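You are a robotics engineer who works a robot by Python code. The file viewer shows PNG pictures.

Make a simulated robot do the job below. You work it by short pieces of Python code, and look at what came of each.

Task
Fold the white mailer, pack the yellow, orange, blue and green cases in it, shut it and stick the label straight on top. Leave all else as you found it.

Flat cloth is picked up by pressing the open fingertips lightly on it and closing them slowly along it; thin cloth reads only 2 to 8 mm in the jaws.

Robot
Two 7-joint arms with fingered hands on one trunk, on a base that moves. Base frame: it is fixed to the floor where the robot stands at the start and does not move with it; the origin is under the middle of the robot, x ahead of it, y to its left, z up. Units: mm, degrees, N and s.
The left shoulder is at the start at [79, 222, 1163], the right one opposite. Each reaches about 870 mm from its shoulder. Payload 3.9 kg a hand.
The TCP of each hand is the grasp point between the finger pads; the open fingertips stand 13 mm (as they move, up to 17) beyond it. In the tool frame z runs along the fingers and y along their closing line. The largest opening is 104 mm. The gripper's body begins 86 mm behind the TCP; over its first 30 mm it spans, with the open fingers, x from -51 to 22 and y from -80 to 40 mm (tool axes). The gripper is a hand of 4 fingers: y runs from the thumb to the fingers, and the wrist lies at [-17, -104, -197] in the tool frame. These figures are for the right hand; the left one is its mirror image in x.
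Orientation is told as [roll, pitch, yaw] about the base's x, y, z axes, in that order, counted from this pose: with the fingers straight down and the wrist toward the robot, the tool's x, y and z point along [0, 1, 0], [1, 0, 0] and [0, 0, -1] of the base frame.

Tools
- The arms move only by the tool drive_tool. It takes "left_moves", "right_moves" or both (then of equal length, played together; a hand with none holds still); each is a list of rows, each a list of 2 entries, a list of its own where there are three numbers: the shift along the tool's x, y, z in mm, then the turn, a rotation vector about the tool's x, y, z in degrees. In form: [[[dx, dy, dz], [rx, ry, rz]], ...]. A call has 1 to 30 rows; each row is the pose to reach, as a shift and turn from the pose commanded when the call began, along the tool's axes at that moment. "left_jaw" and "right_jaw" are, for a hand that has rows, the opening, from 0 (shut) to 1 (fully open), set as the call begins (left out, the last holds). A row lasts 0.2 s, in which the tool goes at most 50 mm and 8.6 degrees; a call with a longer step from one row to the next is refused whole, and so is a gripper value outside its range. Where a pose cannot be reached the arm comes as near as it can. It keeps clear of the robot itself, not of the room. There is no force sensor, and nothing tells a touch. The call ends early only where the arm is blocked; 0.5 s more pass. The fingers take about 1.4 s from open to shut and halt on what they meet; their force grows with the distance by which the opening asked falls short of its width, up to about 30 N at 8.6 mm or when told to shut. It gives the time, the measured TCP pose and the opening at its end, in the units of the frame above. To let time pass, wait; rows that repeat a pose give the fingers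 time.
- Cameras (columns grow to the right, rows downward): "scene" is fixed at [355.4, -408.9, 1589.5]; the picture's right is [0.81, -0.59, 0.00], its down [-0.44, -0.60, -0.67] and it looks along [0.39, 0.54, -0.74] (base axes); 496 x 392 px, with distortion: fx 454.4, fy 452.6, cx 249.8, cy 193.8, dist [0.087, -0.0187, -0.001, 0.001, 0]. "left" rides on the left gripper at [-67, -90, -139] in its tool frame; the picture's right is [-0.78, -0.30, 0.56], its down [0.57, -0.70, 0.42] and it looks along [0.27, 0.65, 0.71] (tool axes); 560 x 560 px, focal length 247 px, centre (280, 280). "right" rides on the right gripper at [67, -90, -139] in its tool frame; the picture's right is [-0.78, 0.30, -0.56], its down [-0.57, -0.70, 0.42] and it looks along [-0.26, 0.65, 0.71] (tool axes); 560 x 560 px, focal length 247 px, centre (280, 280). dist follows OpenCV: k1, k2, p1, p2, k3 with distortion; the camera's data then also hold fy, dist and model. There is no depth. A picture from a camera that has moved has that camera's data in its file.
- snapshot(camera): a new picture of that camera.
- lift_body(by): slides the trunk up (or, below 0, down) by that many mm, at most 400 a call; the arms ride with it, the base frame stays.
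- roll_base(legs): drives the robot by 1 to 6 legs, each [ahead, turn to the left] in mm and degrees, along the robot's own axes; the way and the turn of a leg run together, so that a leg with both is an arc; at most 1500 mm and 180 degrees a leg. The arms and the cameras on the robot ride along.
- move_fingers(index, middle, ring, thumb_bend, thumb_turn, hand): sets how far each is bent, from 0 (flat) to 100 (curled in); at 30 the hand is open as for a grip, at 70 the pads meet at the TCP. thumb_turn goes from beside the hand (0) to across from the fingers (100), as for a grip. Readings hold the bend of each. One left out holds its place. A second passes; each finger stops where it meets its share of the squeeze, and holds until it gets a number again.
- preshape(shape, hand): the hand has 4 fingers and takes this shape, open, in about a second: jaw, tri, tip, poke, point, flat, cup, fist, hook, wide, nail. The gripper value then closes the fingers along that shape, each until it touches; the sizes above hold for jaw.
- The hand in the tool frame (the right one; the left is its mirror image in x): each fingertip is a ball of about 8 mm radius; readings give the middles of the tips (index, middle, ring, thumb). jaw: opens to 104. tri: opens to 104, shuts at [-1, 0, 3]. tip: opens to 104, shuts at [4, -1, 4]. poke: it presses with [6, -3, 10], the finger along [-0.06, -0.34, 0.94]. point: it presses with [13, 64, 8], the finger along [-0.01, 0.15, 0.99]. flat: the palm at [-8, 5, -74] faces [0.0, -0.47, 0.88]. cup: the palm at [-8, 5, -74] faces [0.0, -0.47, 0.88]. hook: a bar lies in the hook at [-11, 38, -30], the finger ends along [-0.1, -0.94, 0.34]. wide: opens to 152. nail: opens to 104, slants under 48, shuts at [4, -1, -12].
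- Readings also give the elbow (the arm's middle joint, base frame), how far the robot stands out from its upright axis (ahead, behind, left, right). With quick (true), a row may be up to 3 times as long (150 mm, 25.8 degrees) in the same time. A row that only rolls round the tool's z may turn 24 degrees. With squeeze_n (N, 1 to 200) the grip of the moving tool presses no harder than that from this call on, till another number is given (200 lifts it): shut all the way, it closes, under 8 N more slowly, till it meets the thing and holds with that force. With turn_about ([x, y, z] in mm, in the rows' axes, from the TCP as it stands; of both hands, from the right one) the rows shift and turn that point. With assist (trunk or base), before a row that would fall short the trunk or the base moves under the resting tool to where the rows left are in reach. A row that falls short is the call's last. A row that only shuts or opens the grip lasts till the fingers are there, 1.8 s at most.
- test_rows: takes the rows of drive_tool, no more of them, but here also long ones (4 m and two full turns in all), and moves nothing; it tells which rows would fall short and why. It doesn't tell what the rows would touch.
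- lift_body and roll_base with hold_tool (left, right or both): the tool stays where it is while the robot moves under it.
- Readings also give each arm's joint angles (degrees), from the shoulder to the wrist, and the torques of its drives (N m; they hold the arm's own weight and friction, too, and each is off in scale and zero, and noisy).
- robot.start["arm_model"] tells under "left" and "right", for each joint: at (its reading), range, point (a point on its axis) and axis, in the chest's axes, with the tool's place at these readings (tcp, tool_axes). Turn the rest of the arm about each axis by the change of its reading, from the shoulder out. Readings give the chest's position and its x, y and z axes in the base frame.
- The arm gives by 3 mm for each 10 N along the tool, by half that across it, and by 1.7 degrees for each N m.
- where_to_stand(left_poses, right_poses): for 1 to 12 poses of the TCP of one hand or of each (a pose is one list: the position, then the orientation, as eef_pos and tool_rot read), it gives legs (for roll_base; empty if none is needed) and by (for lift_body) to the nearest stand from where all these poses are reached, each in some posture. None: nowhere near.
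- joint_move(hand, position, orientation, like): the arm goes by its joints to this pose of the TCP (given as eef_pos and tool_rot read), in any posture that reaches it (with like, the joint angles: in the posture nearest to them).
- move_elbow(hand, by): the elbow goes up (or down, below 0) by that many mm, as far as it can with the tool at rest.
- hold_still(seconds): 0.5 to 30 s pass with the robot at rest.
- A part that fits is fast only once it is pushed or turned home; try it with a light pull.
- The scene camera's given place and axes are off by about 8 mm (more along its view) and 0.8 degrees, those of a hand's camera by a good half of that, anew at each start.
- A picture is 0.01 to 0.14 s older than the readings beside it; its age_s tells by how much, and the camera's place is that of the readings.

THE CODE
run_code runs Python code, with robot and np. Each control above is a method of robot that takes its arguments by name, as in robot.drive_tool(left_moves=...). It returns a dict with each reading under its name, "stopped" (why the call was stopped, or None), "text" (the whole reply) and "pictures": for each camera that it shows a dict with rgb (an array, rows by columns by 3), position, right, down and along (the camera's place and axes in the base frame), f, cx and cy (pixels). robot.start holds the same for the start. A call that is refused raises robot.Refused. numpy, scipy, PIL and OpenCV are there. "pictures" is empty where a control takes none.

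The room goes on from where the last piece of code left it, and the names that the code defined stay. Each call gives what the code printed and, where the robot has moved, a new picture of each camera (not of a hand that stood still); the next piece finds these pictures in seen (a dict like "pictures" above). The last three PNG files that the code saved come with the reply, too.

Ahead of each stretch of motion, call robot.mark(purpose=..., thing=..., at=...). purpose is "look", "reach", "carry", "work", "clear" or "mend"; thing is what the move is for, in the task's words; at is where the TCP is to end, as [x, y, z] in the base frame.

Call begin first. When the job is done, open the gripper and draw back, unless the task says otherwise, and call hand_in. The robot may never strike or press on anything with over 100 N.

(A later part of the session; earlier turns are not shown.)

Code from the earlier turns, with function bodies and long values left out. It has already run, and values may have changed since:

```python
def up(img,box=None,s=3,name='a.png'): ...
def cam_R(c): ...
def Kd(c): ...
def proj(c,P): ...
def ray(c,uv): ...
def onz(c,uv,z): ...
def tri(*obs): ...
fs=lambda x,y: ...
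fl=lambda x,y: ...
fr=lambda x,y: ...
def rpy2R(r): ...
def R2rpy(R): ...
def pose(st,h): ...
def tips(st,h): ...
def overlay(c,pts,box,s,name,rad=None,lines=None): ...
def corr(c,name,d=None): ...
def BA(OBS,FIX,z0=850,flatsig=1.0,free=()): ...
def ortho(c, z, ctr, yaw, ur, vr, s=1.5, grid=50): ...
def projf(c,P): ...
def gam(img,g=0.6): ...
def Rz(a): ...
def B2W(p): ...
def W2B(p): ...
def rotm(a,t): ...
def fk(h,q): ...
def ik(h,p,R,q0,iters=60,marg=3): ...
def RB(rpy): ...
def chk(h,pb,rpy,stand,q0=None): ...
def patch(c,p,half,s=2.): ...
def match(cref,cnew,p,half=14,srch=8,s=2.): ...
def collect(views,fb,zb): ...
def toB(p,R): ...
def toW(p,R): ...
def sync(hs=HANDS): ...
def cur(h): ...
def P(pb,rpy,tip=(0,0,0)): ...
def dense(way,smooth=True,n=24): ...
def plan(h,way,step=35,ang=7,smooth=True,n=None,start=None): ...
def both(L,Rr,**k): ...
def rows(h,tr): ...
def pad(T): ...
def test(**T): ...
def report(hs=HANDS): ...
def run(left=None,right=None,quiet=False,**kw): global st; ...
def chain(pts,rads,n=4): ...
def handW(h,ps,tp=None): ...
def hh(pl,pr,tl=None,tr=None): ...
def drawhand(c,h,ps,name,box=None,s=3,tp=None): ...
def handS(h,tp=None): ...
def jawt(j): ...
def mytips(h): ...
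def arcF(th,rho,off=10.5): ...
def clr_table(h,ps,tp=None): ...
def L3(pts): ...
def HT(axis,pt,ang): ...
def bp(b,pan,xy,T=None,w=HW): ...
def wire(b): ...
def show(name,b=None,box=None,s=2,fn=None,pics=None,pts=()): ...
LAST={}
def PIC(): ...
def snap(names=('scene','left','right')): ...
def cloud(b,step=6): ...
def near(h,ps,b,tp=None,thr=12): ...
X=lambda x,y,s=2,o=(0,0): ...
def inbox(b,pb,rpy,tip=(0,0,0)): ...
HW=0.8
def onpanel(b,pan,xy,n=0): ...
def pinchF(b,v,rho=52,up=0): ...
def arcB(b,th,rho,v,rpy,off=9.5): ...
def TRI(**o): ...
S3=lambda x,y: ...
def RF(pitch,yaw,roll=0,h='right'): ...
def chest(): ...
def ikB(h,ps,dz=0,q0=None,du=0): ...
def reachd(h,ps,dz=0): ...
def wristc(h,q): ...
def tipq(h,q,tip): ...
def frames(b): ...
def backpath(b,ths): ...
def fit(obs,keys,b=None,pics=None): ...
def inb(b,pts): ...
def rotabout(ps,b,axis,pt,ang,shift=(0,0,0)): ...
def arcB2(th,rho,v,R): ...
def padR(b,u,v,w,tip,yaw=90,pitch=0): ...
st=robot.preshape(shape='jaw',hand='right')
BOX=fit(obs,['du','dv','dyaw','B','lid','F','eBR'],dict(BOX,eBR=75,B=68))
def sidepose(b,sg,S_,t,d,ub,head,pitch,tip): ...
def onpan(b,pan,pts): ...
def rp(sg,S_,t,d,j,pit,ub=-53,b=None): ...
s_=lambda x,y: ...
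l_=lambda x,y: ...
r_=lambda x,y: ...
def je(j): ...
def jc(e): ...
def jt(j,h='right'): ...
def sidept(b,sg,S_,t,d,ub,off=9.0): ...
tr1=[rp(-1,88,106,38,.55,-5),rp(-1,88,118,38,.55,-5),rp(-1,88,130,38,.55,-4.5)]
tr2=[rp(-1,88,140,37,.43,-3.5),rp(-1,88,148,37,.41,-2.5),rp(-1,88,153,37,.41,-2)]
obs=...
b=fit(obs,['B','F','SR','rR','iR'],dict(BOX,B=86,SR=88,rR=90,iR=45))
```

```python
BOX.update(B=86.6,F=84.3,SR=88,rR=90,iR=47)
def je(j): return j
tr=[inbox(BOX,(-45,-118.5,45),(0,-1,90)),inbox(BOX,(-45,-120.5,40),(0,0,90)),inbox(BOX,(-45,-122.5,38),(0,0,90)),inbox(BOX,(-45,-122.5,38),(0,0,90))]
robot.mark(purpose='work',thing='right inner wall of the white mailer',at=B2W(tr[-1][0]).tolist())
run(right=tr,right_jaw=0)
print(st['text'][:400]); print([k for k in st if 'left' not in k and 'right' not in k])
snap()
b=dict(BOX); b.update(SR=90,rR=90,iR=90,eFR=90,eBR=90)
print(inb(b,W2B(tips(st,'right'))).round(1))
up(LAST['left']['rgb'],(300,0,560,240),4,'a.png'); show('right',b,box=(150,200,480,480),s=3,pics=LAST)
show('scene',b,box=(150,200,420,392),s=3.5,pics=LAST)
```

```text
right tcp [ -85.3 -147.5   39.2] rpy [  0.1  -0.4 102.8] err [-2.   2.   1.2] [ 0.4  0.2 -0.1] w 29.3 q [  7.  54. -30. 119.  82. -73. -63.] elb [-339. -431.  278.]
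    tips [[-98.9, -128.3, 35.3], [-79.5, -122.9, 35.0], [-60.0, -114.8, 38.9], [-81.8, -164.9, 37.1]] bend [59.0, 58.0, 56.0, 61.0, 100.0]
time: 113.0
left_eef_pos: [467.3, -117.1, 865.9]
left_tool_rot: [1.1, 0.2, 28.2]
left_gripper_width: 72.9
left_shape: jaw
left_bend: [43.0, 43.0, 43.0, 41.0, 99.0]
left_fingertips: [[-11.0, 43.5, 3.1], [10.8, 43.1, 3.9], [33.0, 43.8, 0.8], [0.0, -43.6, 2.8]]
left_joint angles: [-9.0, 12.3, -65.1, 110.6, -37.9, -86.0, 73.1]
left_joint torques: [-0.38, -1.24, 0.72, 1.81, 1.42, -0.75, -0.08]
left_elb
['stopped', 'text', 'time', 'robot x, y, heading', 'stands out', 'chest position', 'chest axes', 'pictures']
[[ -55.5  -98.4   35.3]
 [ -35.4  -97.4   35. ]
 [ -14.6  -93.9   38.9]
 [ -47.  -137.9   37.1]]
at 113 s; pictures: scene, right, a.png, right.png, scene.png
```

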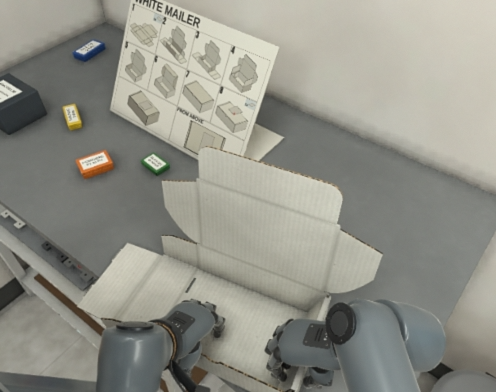

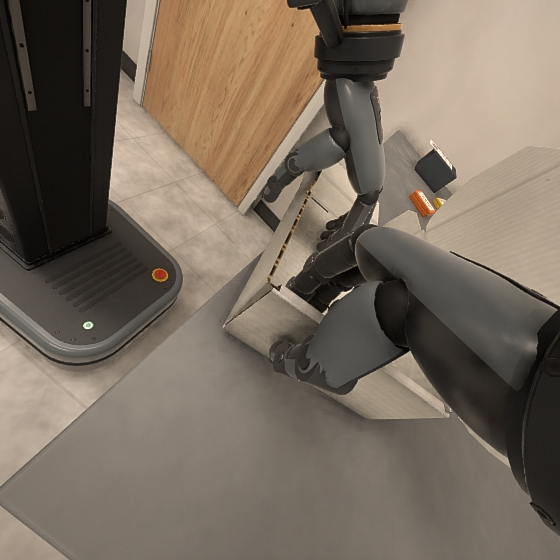

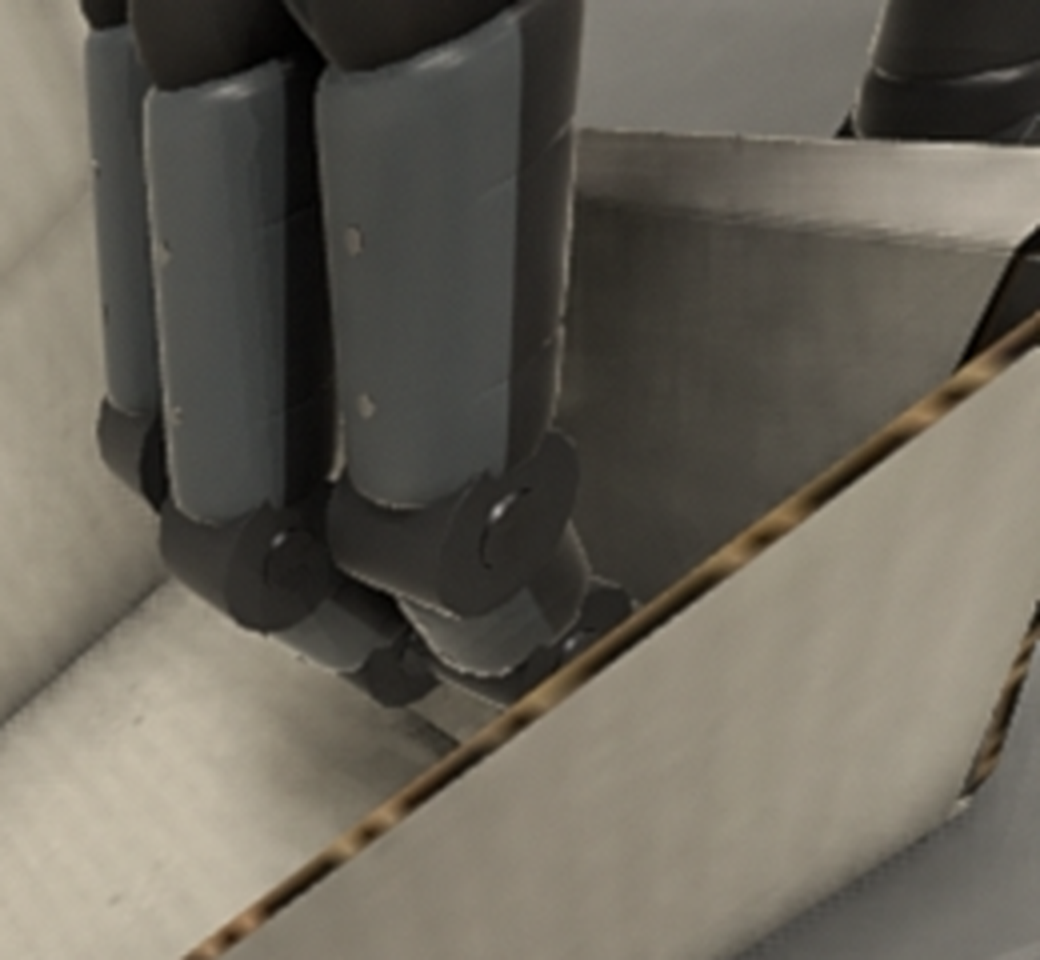

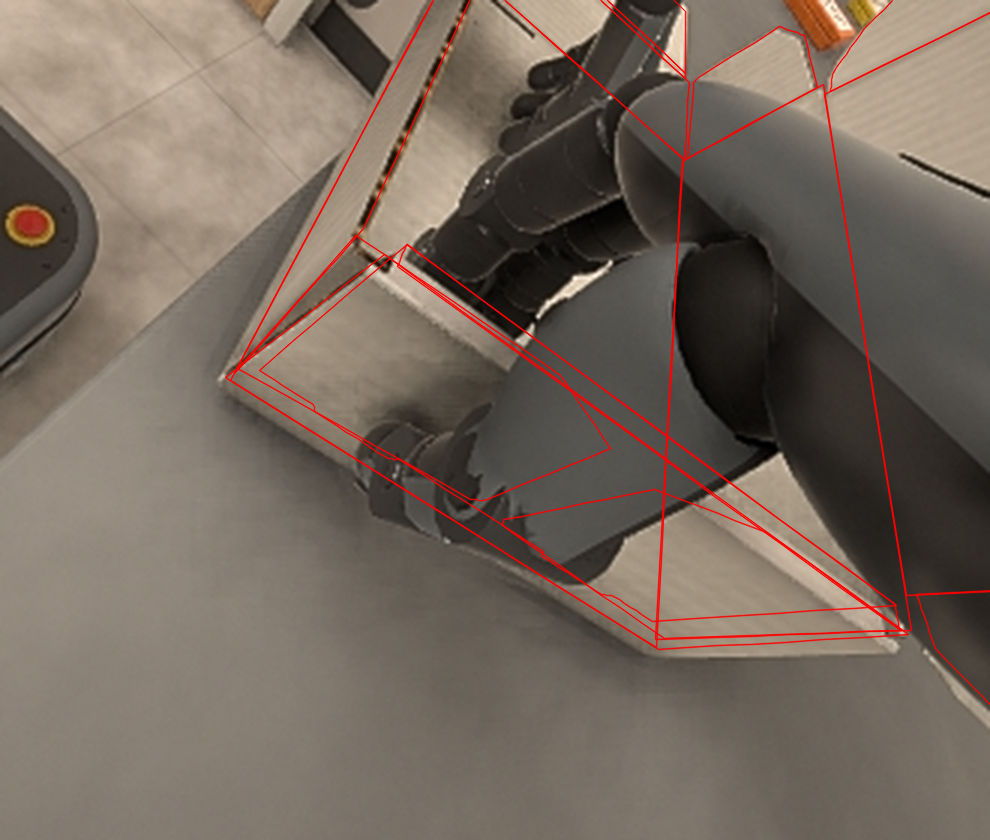

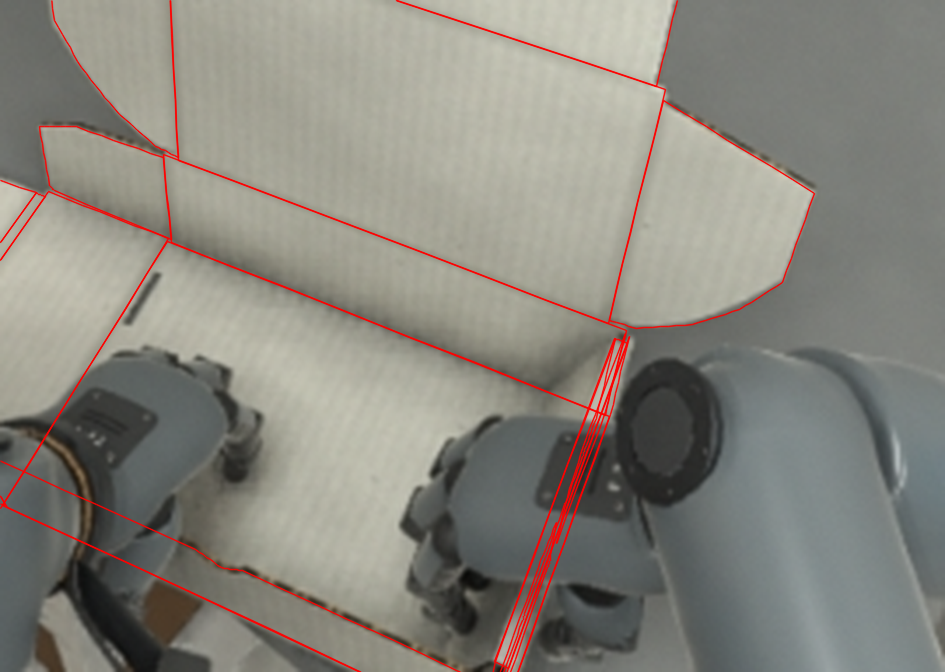

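```python
r=robot.snapshot(camera='left'); print(r['text'][:1500]); LAST['left']=r['pictures']['left']
for t_ in (155,165):
    b=dict(BOX); b.update(SR=88,rR=90,iR=t_-90)
    print(t_,inb(b,[bp(b,'iR',(43,-283)),bp(b,'iR',(0,-280))]).round(1),onpan(b,'iR',W2B(tips(st,'right'))).round(1))
b=dict(BOX); b.update(SR=88,rR=90,iR=70)
show('left',b,box=(300,0,560,240),s=4,pics=LAST)
up(gam(LAST['scene']['rgb'],1.6),(270,270,350,350),10,'a.png')
```

```text
taken
155 [[ 43.  -87.5   9. ]
 [ -0.  -88.9  11.6]] [[ -55.5 -254.6   -1.3]
 [ -35.4 -255.3   -2. ]
 [ -14.6 -253.4   -6.9]
 [ -47.  -235.1   33.1]]
165 [[  43.   -99.8    4. ]
 [   0.  -100.7    6.9]] [[ -55.5 -253.5   -9.5]
 [ -35.4 -254.   -10.3]
 [ -14.6 -251.3  -14.9]
 [ -47.  -240.3   27.8]]
at 113 s; pictures: left.png, a.png
```

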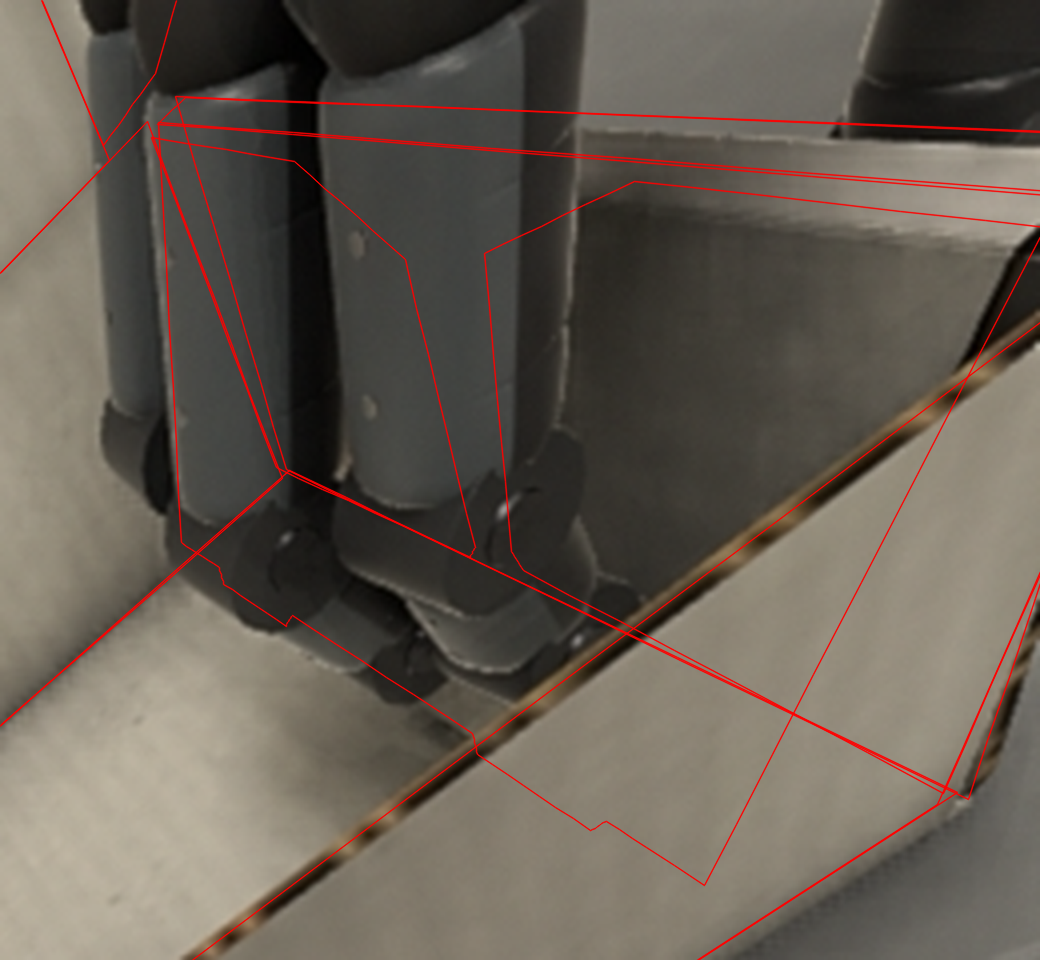

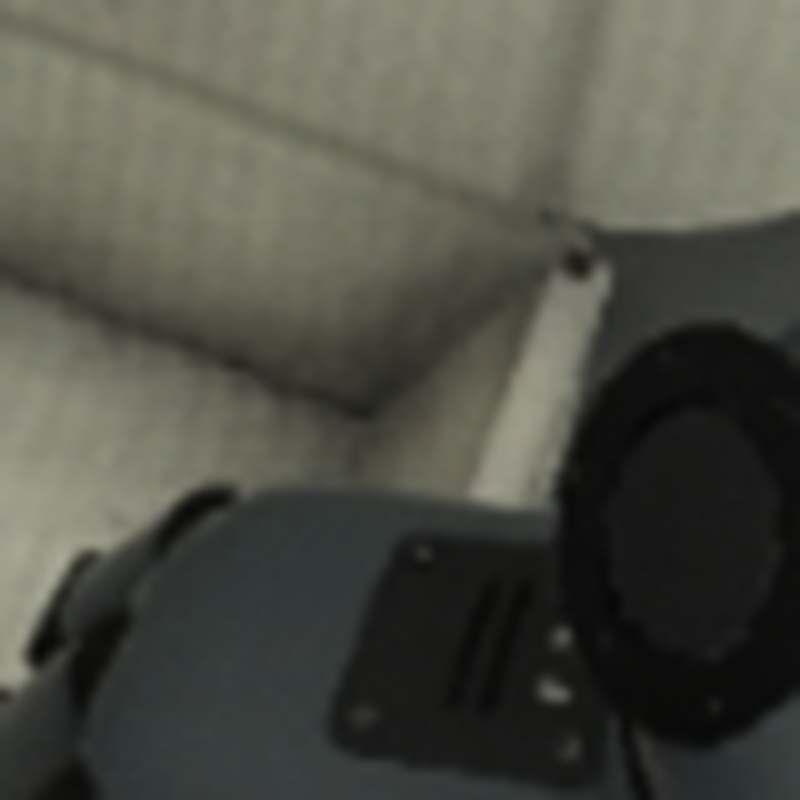

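```python
import linecache
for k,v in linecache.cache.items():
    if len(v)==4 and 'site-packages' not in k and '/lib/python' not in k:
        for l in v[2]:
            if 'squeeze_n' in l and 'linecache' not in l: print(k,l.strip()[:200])
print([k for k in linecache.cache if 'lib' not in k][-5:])
print(st['right_joint torques'])
c=corr(LAST['left'],'left')
l4=lambda x,y:X(x,y,4,(300,0))
# strip edges seen by the left camera: rays vs. plane u=const
def onplane(c,uv,b,ax,val):
    d=c['along']+c['right']*(uv[0]-c['cx'])/c['f']+c['down']*(uv[1]-c['cy'])/c['f']
    o=inb(b,W2B(c['position']))[0]; e=inb(b,W2B(c['position']+d*100))[0]-o
    return o+e*(val-o[ax])/e[ax]
c={k:(np.array(v) if k in('along','right','down','position') else v) for k,v in c.items()}
print('cam',inb(BOX,W2B(c['position'])))
print('strip inner front corner',onplane(c,l4(1010,250),BOX,0,-79))
print('inner wall front edge low',onplane(c,l4(962,362),BOX,0,-78))
print('outer top',onplane(c,l4(800,135),BOX,1,-128),onplane(c,l4(800,135),BOX,2,77.8))
print('bottom edge on base',onplane(c,l4(430,728),BOX,2,2),onplane(c,l4(430,728),BOX,2,5))
print('base corner',onplane(c,l4(962,803),BOX,2,1))
```

```text
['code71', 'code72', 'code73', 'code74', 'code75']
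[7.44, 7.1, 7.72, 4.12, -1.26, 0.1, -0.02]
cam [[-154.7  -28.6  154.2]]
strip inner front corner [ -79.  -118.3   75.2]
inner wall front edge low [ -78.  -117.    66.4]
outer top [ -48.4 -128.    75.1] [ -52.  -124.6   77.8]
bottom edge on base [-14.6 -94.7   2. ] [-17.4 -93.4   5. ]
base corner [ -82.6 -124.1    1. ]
at 113 s; pictures: none, as the robot has not moved
```

```python
tr1=[inbox(BOX,(-45,-118,36),(0,1,90)),inbox(BOX,(-45,-114,28),(0,3,90)),inbox(BOX,(-45,-113,20),(0,4,90))]
tr2=[inbox(BOX,(-45,-117,20.5),(0,1,90)),inbox(BOX,(-45,-121,21.5),(0,-2,90)),inbox(BOX,(-45,-124,22.5),(0,-5,90)),inbox(BOX,(-45,-125,23),(0,-6,90)),inbox(BOX,(-45,-125,23),(0,-6,90))]
b=dict(BOX); b.update(SR=89,rR=110,iR=45,eFR=90,eBR=90)
print(near('right',tr1[-1],b,jt(.42),thr=8),near('right',tr2[-1],dict(b,rR=90,iR=90),jt(.08),thr=8),hh(cur('left'),tr1[-1],mytips('left'),jt(.42)))
robot.mark(purpose='work',thing='right inner wall of the white mailer',at=B2W(tr2[-1][0]).tolist())
run(right=tr1,right_jaw=.42)
run(right=tr2,right_jaw=0)
snap()
print(inb(BOX,W2B(tips(st,'right'))).round(1))
b=dict(BOX); b.update(SR=90,rR=90,iR=90,eFR=90,eBR=90)
up(LAST['left']['rgb'],(300,0,560,240),4,'a.png'); show('right',b,box=(150,200,480,480),s=3,pics=LAST)
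show('scene',b,box=(150,200,420,392),s=3.5,pics=LAST)
```

```text
{'mid-base': 4, 'idx-base': 4, 'thumb-eFR': 4, 'thumb-SR': 1, 'thumb-rR': 0, 'mid-iR': -2, 'ring-iR': 0, 'thumb-iR': 6, 'idx-iR': -2} {'mid-eFR': 1, 'ring-eFR': 1, 'thumb-eFR': 6, 'idx-eFR': 1, 'mid-SR': 4, 'ring-SR': 4, 'thumb-SR': 4, 'idx-SR': 4, 'mid-rR': 7, 'idx-rR': 7, 'mid-iR': -2, 'ring-iR': -2, 'idx-iR': -2} (np.float64(71.7), 'idx', 'ring')
right tcp [ -86.4 -139.9   20.4] rpy [  0.4   4.  102.7] err [-0.9  0.3  0.4] [-0.1  0.4 -0.3] w 45.7 q [  8.  52. -35. 119.  74. -72. -60.] elb [-335. -420.  270.]
    tips [[-104.0, -111.5, 14.0], [-82.9, -107.6, 14.2], [-62.2, -103.9, 18.0], [-79.6, -170.6, 20.3]] bend [52.0, 53.0, 53.0, 53.0, 100.0]
right tcp [ -81.9 -152.2   21.5] rpy [  0.   -5.7 103. ] err [ 0.8 -0.3 -1.5] [-0.3 -0.1  0.1] w 32.3 q [  6.  52. -28. 114.  88. -72. -71.] elb [-345. -427.  271.]
    tips [[-98.2, -122.7, 19.9], [-78.5, -118.7, 21.4], [-57.9, -114.9, 24.8], [-78.1, -166.7, 17.2]] bend [51.0, 51.0, 52.0, 66.0, 100.0]
[[ -53.6  -93.1   19.9]
 [ -33.5  -93.6   21.4]
 [ -12.5  -94.5   24.8]
 [ -43.7 -140.5   17.2]]
at 117 s; pictures: scene, right, a.png, right.png, scene.png
```

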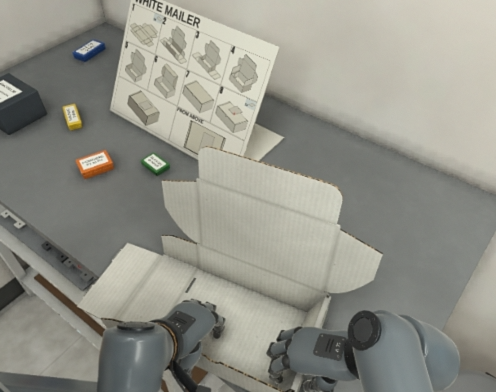

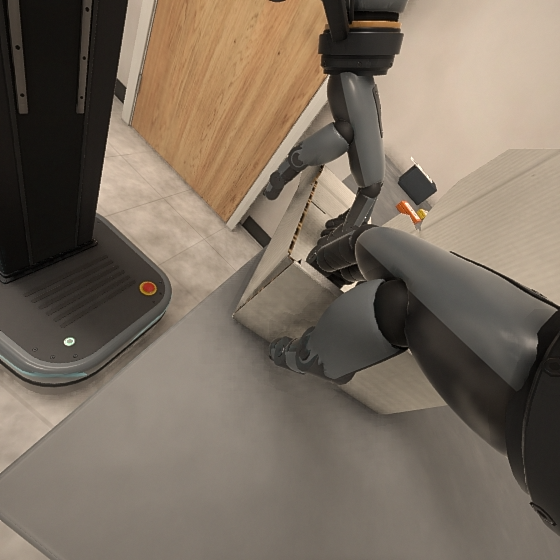

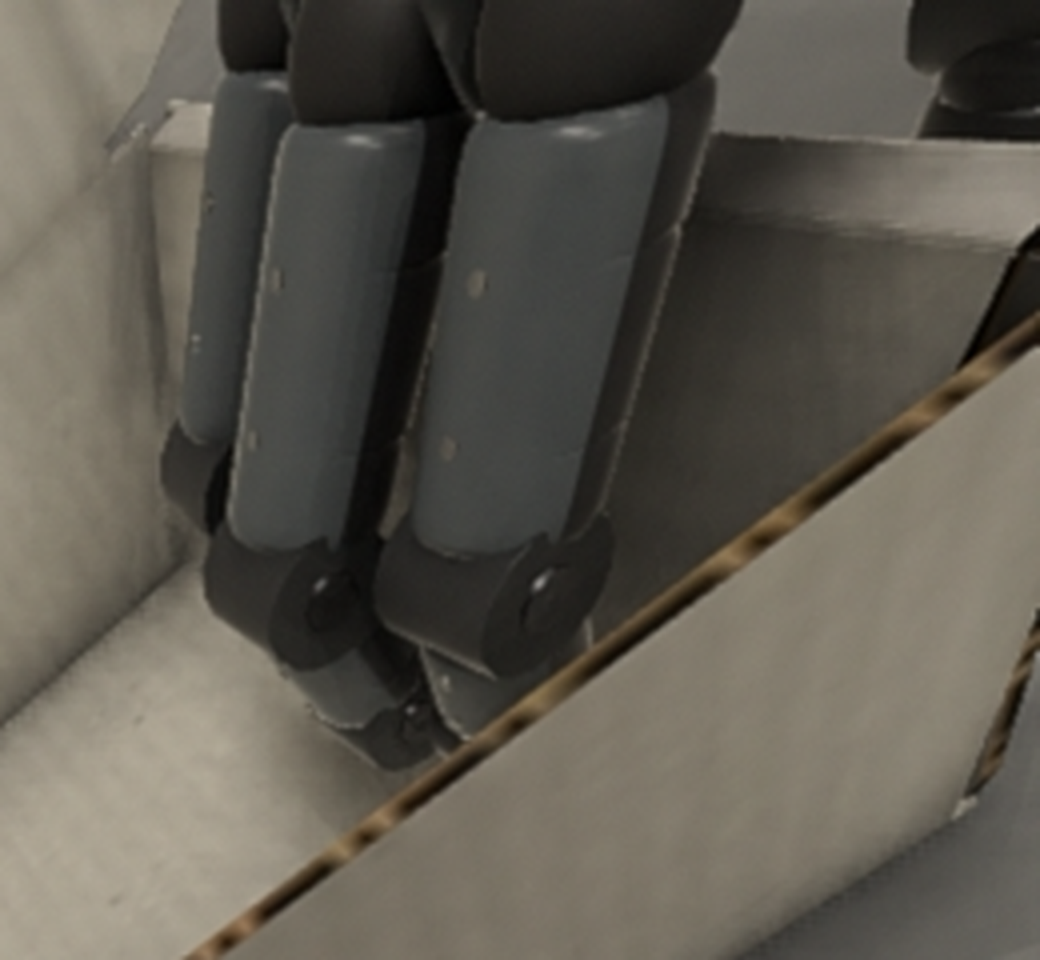

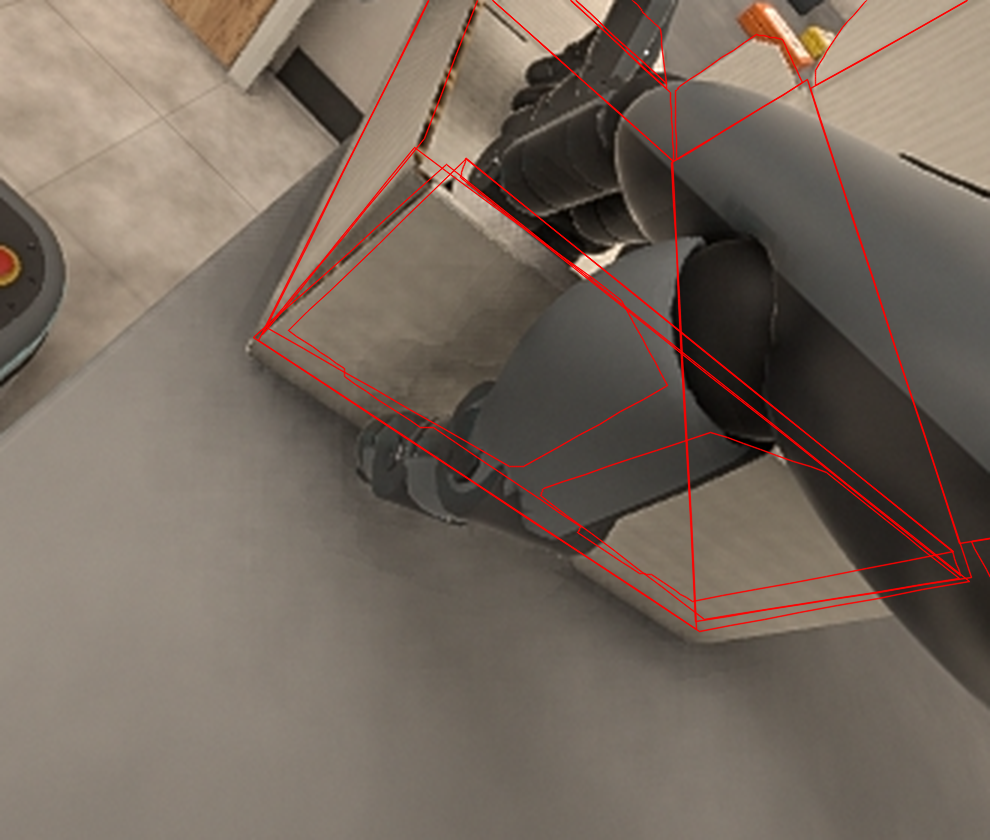

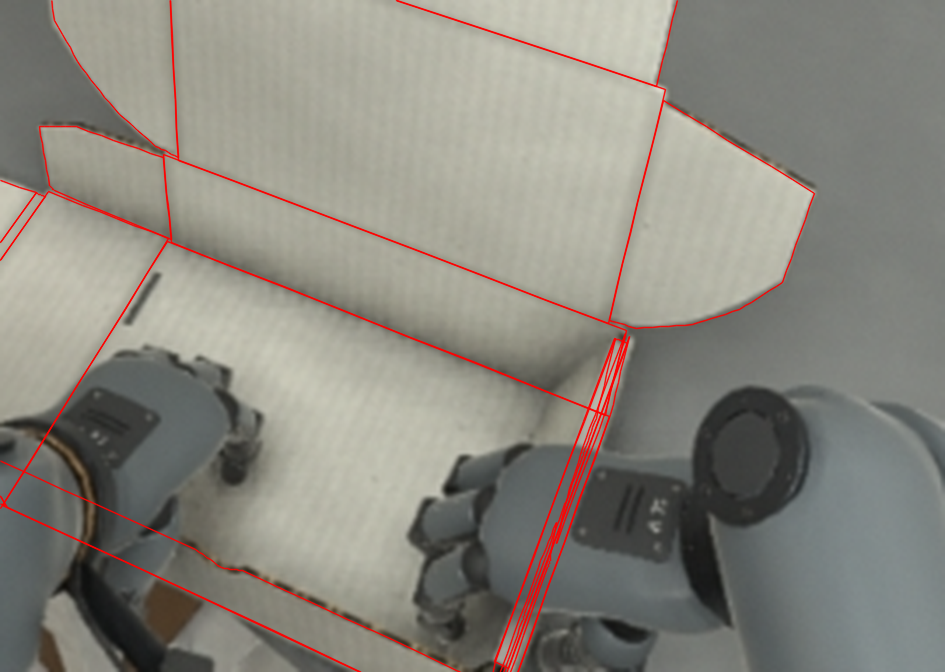

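```python
def avg(n,k=6):
    ps=[robot.snapshot(camera=n)['pictures'][n] for _ in range(k)]
    p=dict(ps[-1]); p['rgb']=np.mean([q['rgb'].astype(float) for q in ps],0).astype(np.uint8); LAST[n]=p; return p
for n in ('scene','left','right'): avg(n)
up(gam(LAST['left']['rgb'],.7),(480,10,560,110),10,'a.png')
up(gam(LAST['right']['rgb'],.7),(260,235,340,300),12,'b.png')
up(gam(LAST['left']['rgb'],.9),(310,10,420,210),5,'c.png')
print(mytips('right'), near('right',toB(*pose(st,'right')),dict(BOX,SR=87,rR=115,iR=48),mytips('right'),thr=10))
```

```text
[[  9.3  32.1   4.8]
 [-10.8  31.7   3.3]
 [-31.8  31.2  -0.2]
 [ -0.5 -15.3   2.8]] {'idx-base': 10, 'thumb-SR': 6, 'mid-iR': 1, 'ring-iR': 2, 'idx-iR': 1}
at 117 s; pictures: a.png, b.png, c.png
```

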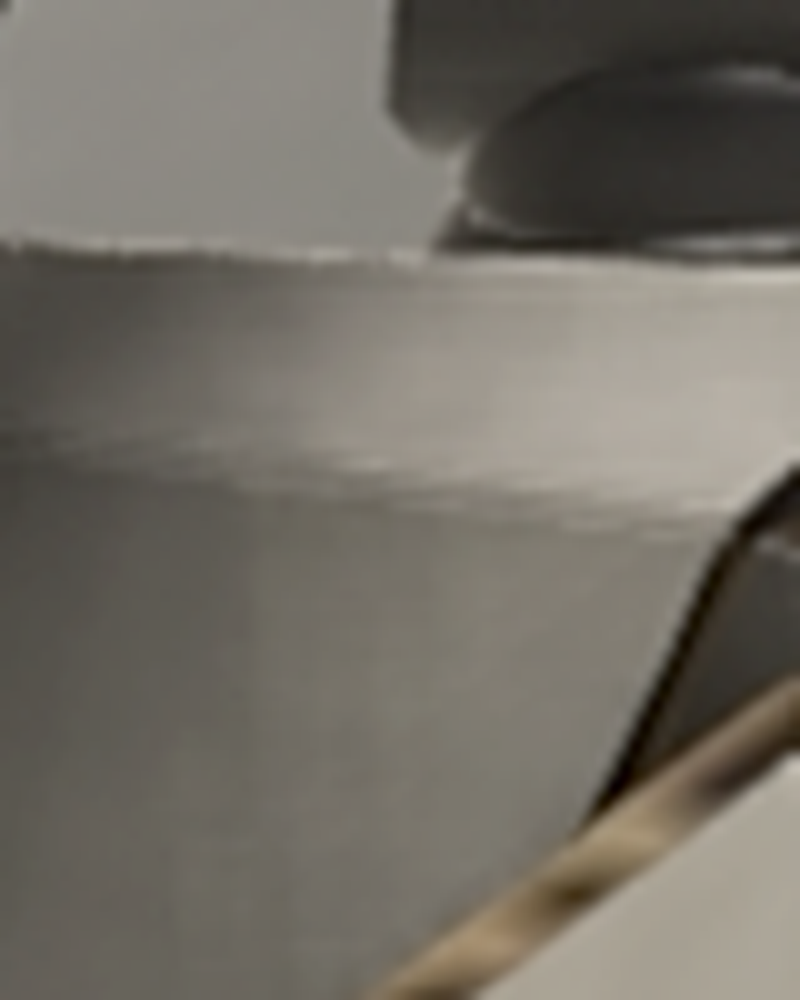

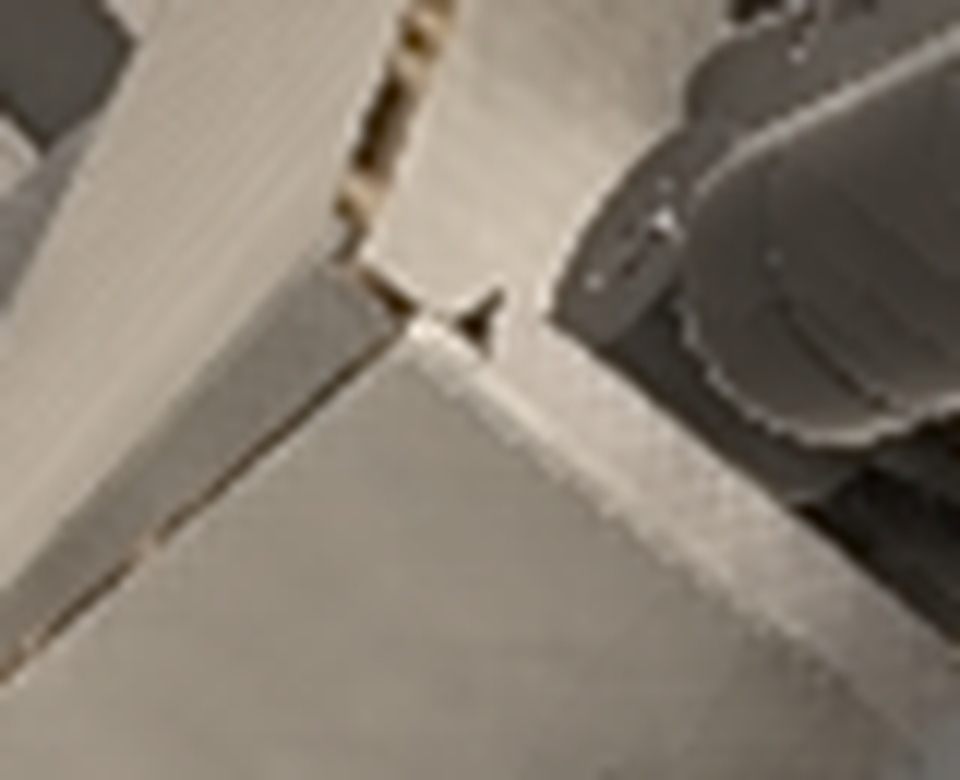

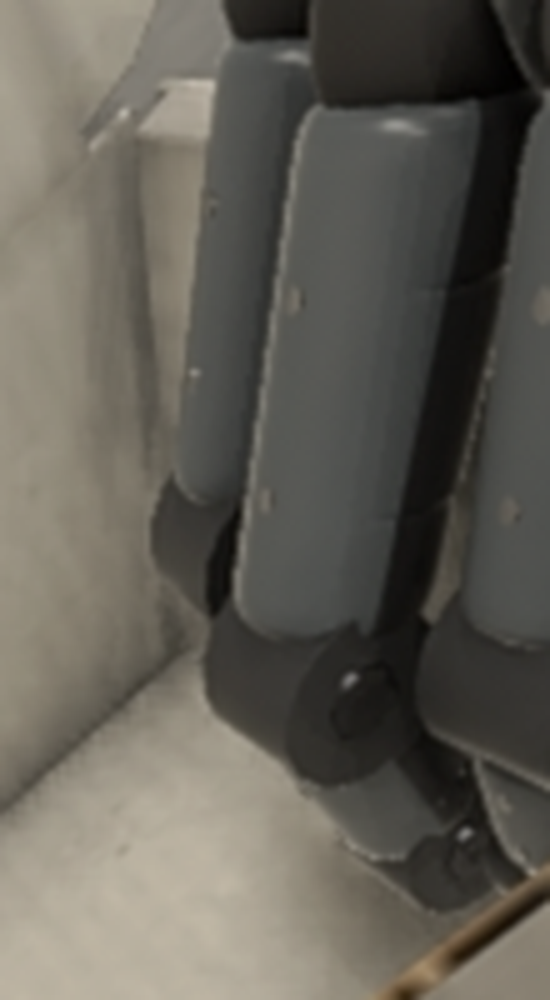

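```python
p1=inbox(BOX,(-45,-119.5,22),(0,-6,90))
G=frames(BOX)['base']
p2=rotabout(p1,BOX,(1,0,0),(0,-128,19),5); p3=rotabout(p1,BOX,(1,0,0),(0,-128,19),10)
print(inb(BOX,p3[0]),R2rpy(p3[1]))
test(right=[p1,p2,p3])
robot.mark(purpose='work',thing='right inner wall of the white mailer',at=B2W(p1[0]).tolist())
run(right=[p1,p1,p1],right_jaw=0)
print(inb(BOX,W2B(tips(st,'right'))).round(1),st['right_joint torques'])
```

```text
[[ -45.  -120.2   23.4]] [  0.  -16.  102.9]
every row is in reach
right fingertips at the last pose, as now bent (base frame): [[539.0, -224.0, 880.0], [558.0, -213.0, 880.0], [577.0, -205.0, 884.0], [568.0, -254.0, 870.0]]
right tcp [ -81.5 -152.2   21.2] rpy [ -0.   -5.9 102.8] err [ 2.5 -5.7 -0.8] [-0.1 -0.  -0.1] w 22.7 q [  6.  52. -29. 114.  87. -72. -71.] elb [-343. -425.  272.]
    tips [[-95.3, -131.1, 21.0], [-76.4, -126.2, 20.6], [-56.1, -120.8, 23.1], [-79.1, -157.9, 20.5]] bend [58.0, 58.0, 57.0, 74.0, 100.0]
[[ -52.6 -102.    21. ]
 [ -33.1 -101.4   20.6]
 [ -12.1 -100.7   23.1]
 [ -42.8 -131.7   20.5]] [8.31, 1.94, 4.46, 8.42, 2.93, 1.06, 0.18]
at 118 s; pictures: scene, right
```

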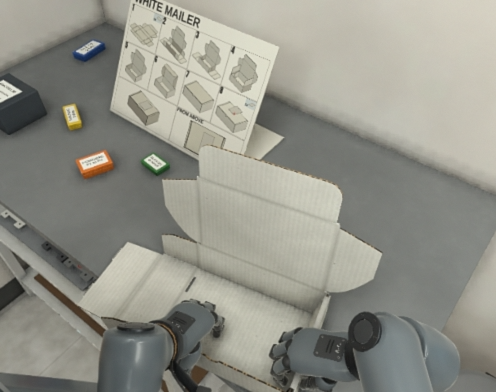

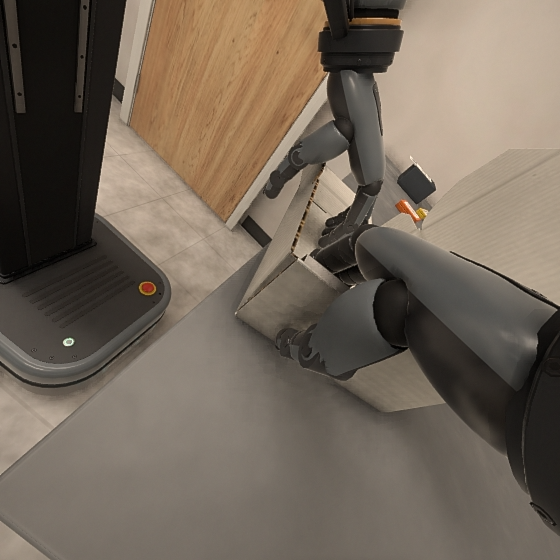

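```python
p1=inbox(BOX,(-45,-124,22),(0,-7,90)); p2=inbox(BOX,(-45,-126,22.5),(0,-10,90))
robot.mark(purpose='work',thing='right inner wall of the white mailer',at=B2W(p2[0]).tolist())
run(right=[p1,p2,p2,p2],right_jaw=0)
print(inb(BOX,W2B(tips(st,'right'))).round(1),st['right_joint torques'])
snap()
b=dict(BOX); b.update(SR=90,rR=90,iR=90,eFR=90,eBR=90)
show('left',b,box=(300,0,560,240),s=4,pics=LAST); show('right',b,box=(150,200,480,480),s=3,pics=LAST)
show('scene',b,box=(150,200,420,392),s=3.5,pics=LAST)
```

```text
right tcp [ -80.4 -156.    19.1] rpy [  0.1  -9.6 102.7] err [ 2.1 -3.1 -3.4] [-0.4  0.  -0.2] w 15.8 q [  5.  52. -26. 111.  92. -73. -75.] elb [-348. -424.  271.]
    tips [[-93.5, -137.5, 20.0], [-74.3, -133.4, 21.3], [-53.5, -129.1, 22.9], [-80.9, -154.3, 19.3]] bend [61.0, 61.0, 60.0, 73.0, 100.0]
[[ -52.2 -108.5   20. ]
 [ -32.6 -108.8   21.3]
 [ -11.4 -109.3   22.9]
 [ -43.7 -127.7   19.3]] [9.46, 3.29, 6.09, 8.47, 2.93, 0.82, 0.27]
at 119 s; pictures: scene, right, left.png, right.png, scene.png
```

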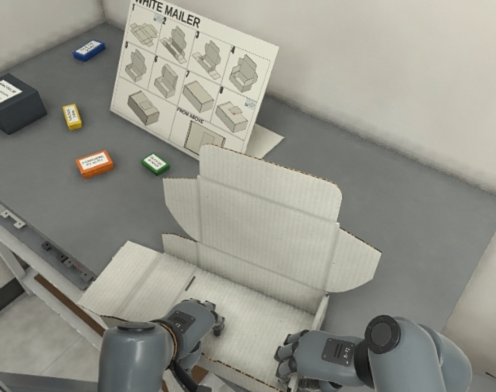

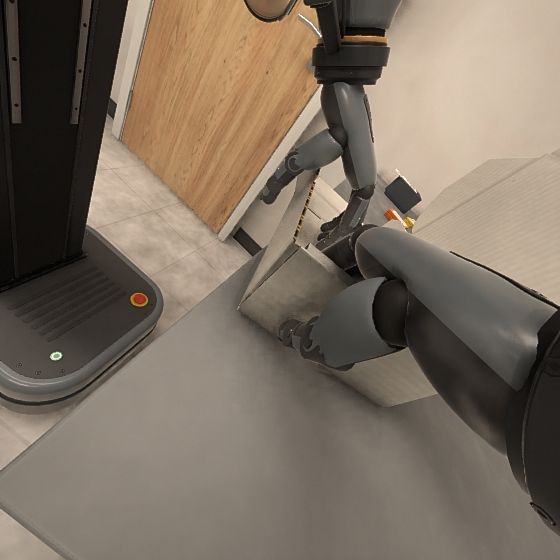

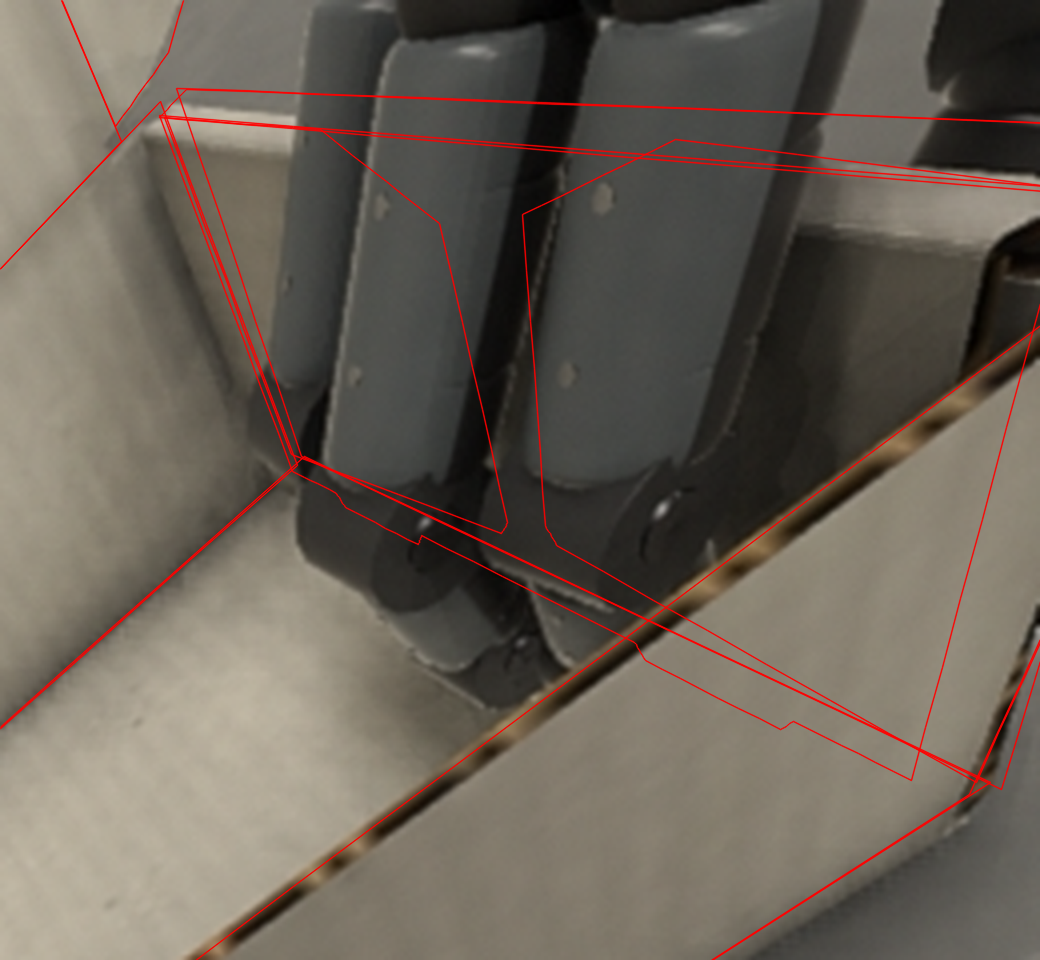

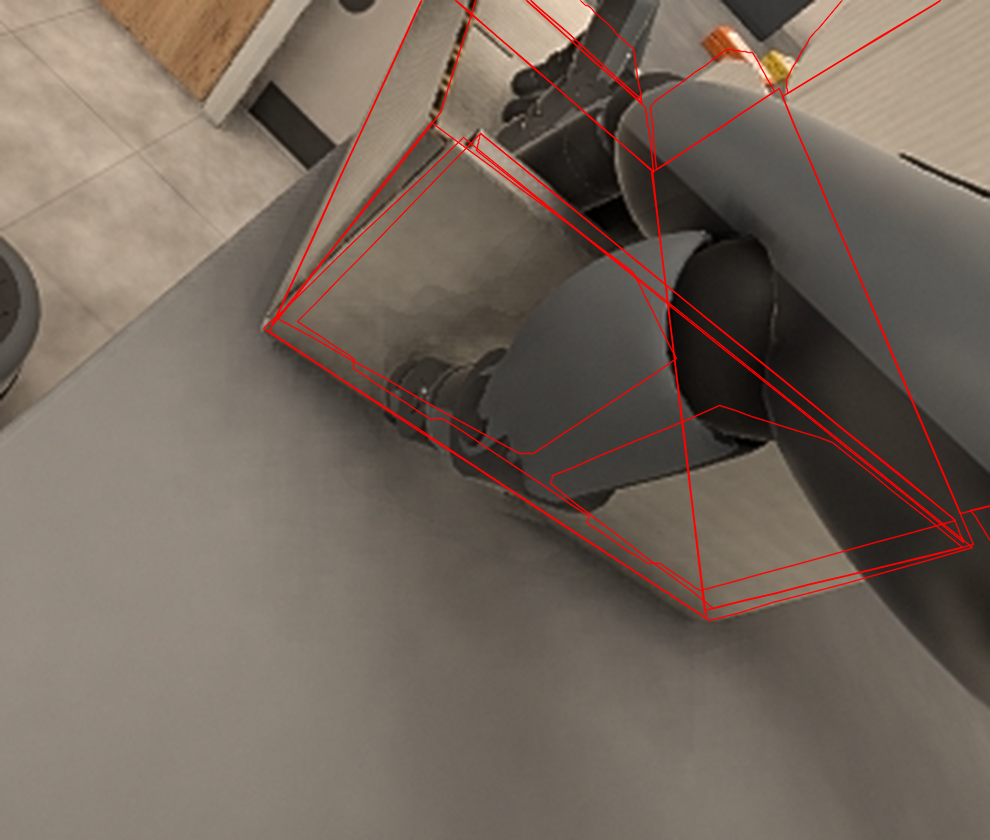

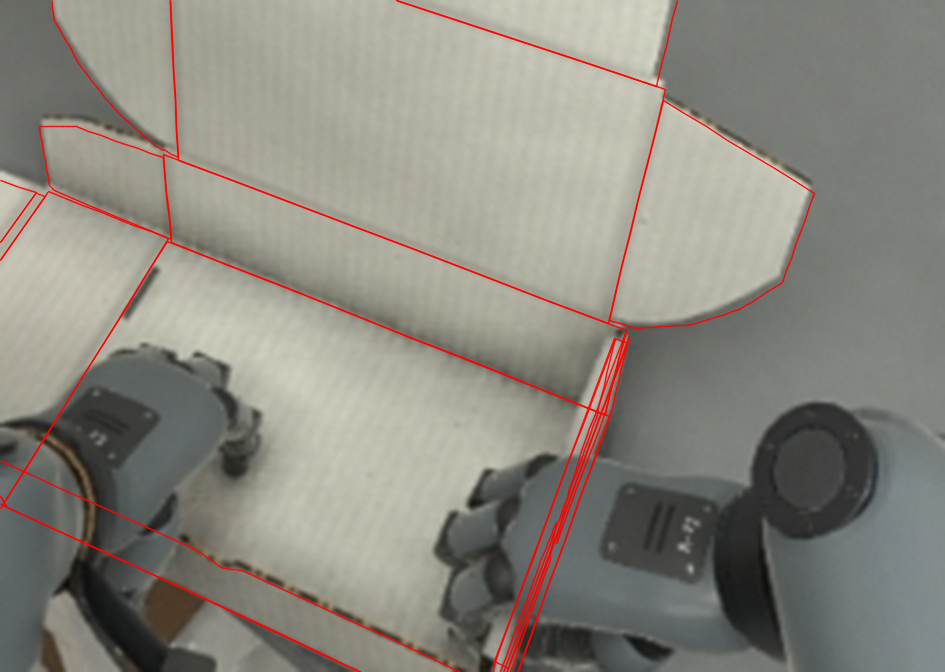

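```python
p1=inbox(BOX,(-45,-130,21),(0,-10,90)); p2=inbox(BOX,(-45,-133,20),(0,-10,90))
robot.mark(purpose='work',thing='right inner wall of the white mailer',at=B2W(p2[0]).tolist())
run(right=[p1,p2,p2,p2],right_jaw=0)
print(inb(BOX,W2B(tips(st,'right'))).round(1),st['right_joint torques'])
print([l for l in st['text'].split('\n') if not l.startswith(('left','right','chest'))])
for n in ('scene','left','right'): avg(n,3)
b=dict(BOX); b.update(SR=90,rR=90,iR=90,eFR=90,eBR=90)
show('left',b,box=(300,0,560,240),s=4,pics=LAST); show('right',b,box=(150,200,480,480),s=3,pics=LAST)
show('scene',b,box=(150,200,420,392),s=3.5,pics=LAST)
```

```text
right tcp [ -80.4 -157.7   19. ] rpy [  0.1  -9.8 103.1] err [ 0.6  2.  -1. ] [-0.2  0.1  0.2] w 15.6 q [  5.  52. -26. 110.  93. -73. -76.] elb [-345. -425.  273.]
    tips [[-93.8, -138.2, 20.0], [-74.4, -135.0, 20.8], [-55.5, -129.6, 22.5], [-82.1, -156.1, 19.6]] bend [60.0, 60.0, 59.0, 73.0, 100.0]
[[ -52.7 -109.1   20. ]
 [ -33.1 -110.3   20.8]
 [ -13.4 -109.4   22.5]
 [ -45.3 -129.3   19.6]] [8.46, 8.84, 9.29, 4.21, -0.87, 0.21, 0.09]
['time: 120.7', 'trunk travel left (down, up): [-763.0, 177.0]', 'robot x, y, heading: [142.1, -205.0, 17.1]', 'stands out: [485.0, 242.0, 325.0, 521.0]']
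at 121 s; pictures: scene, left.png, right.png, scene.png
```

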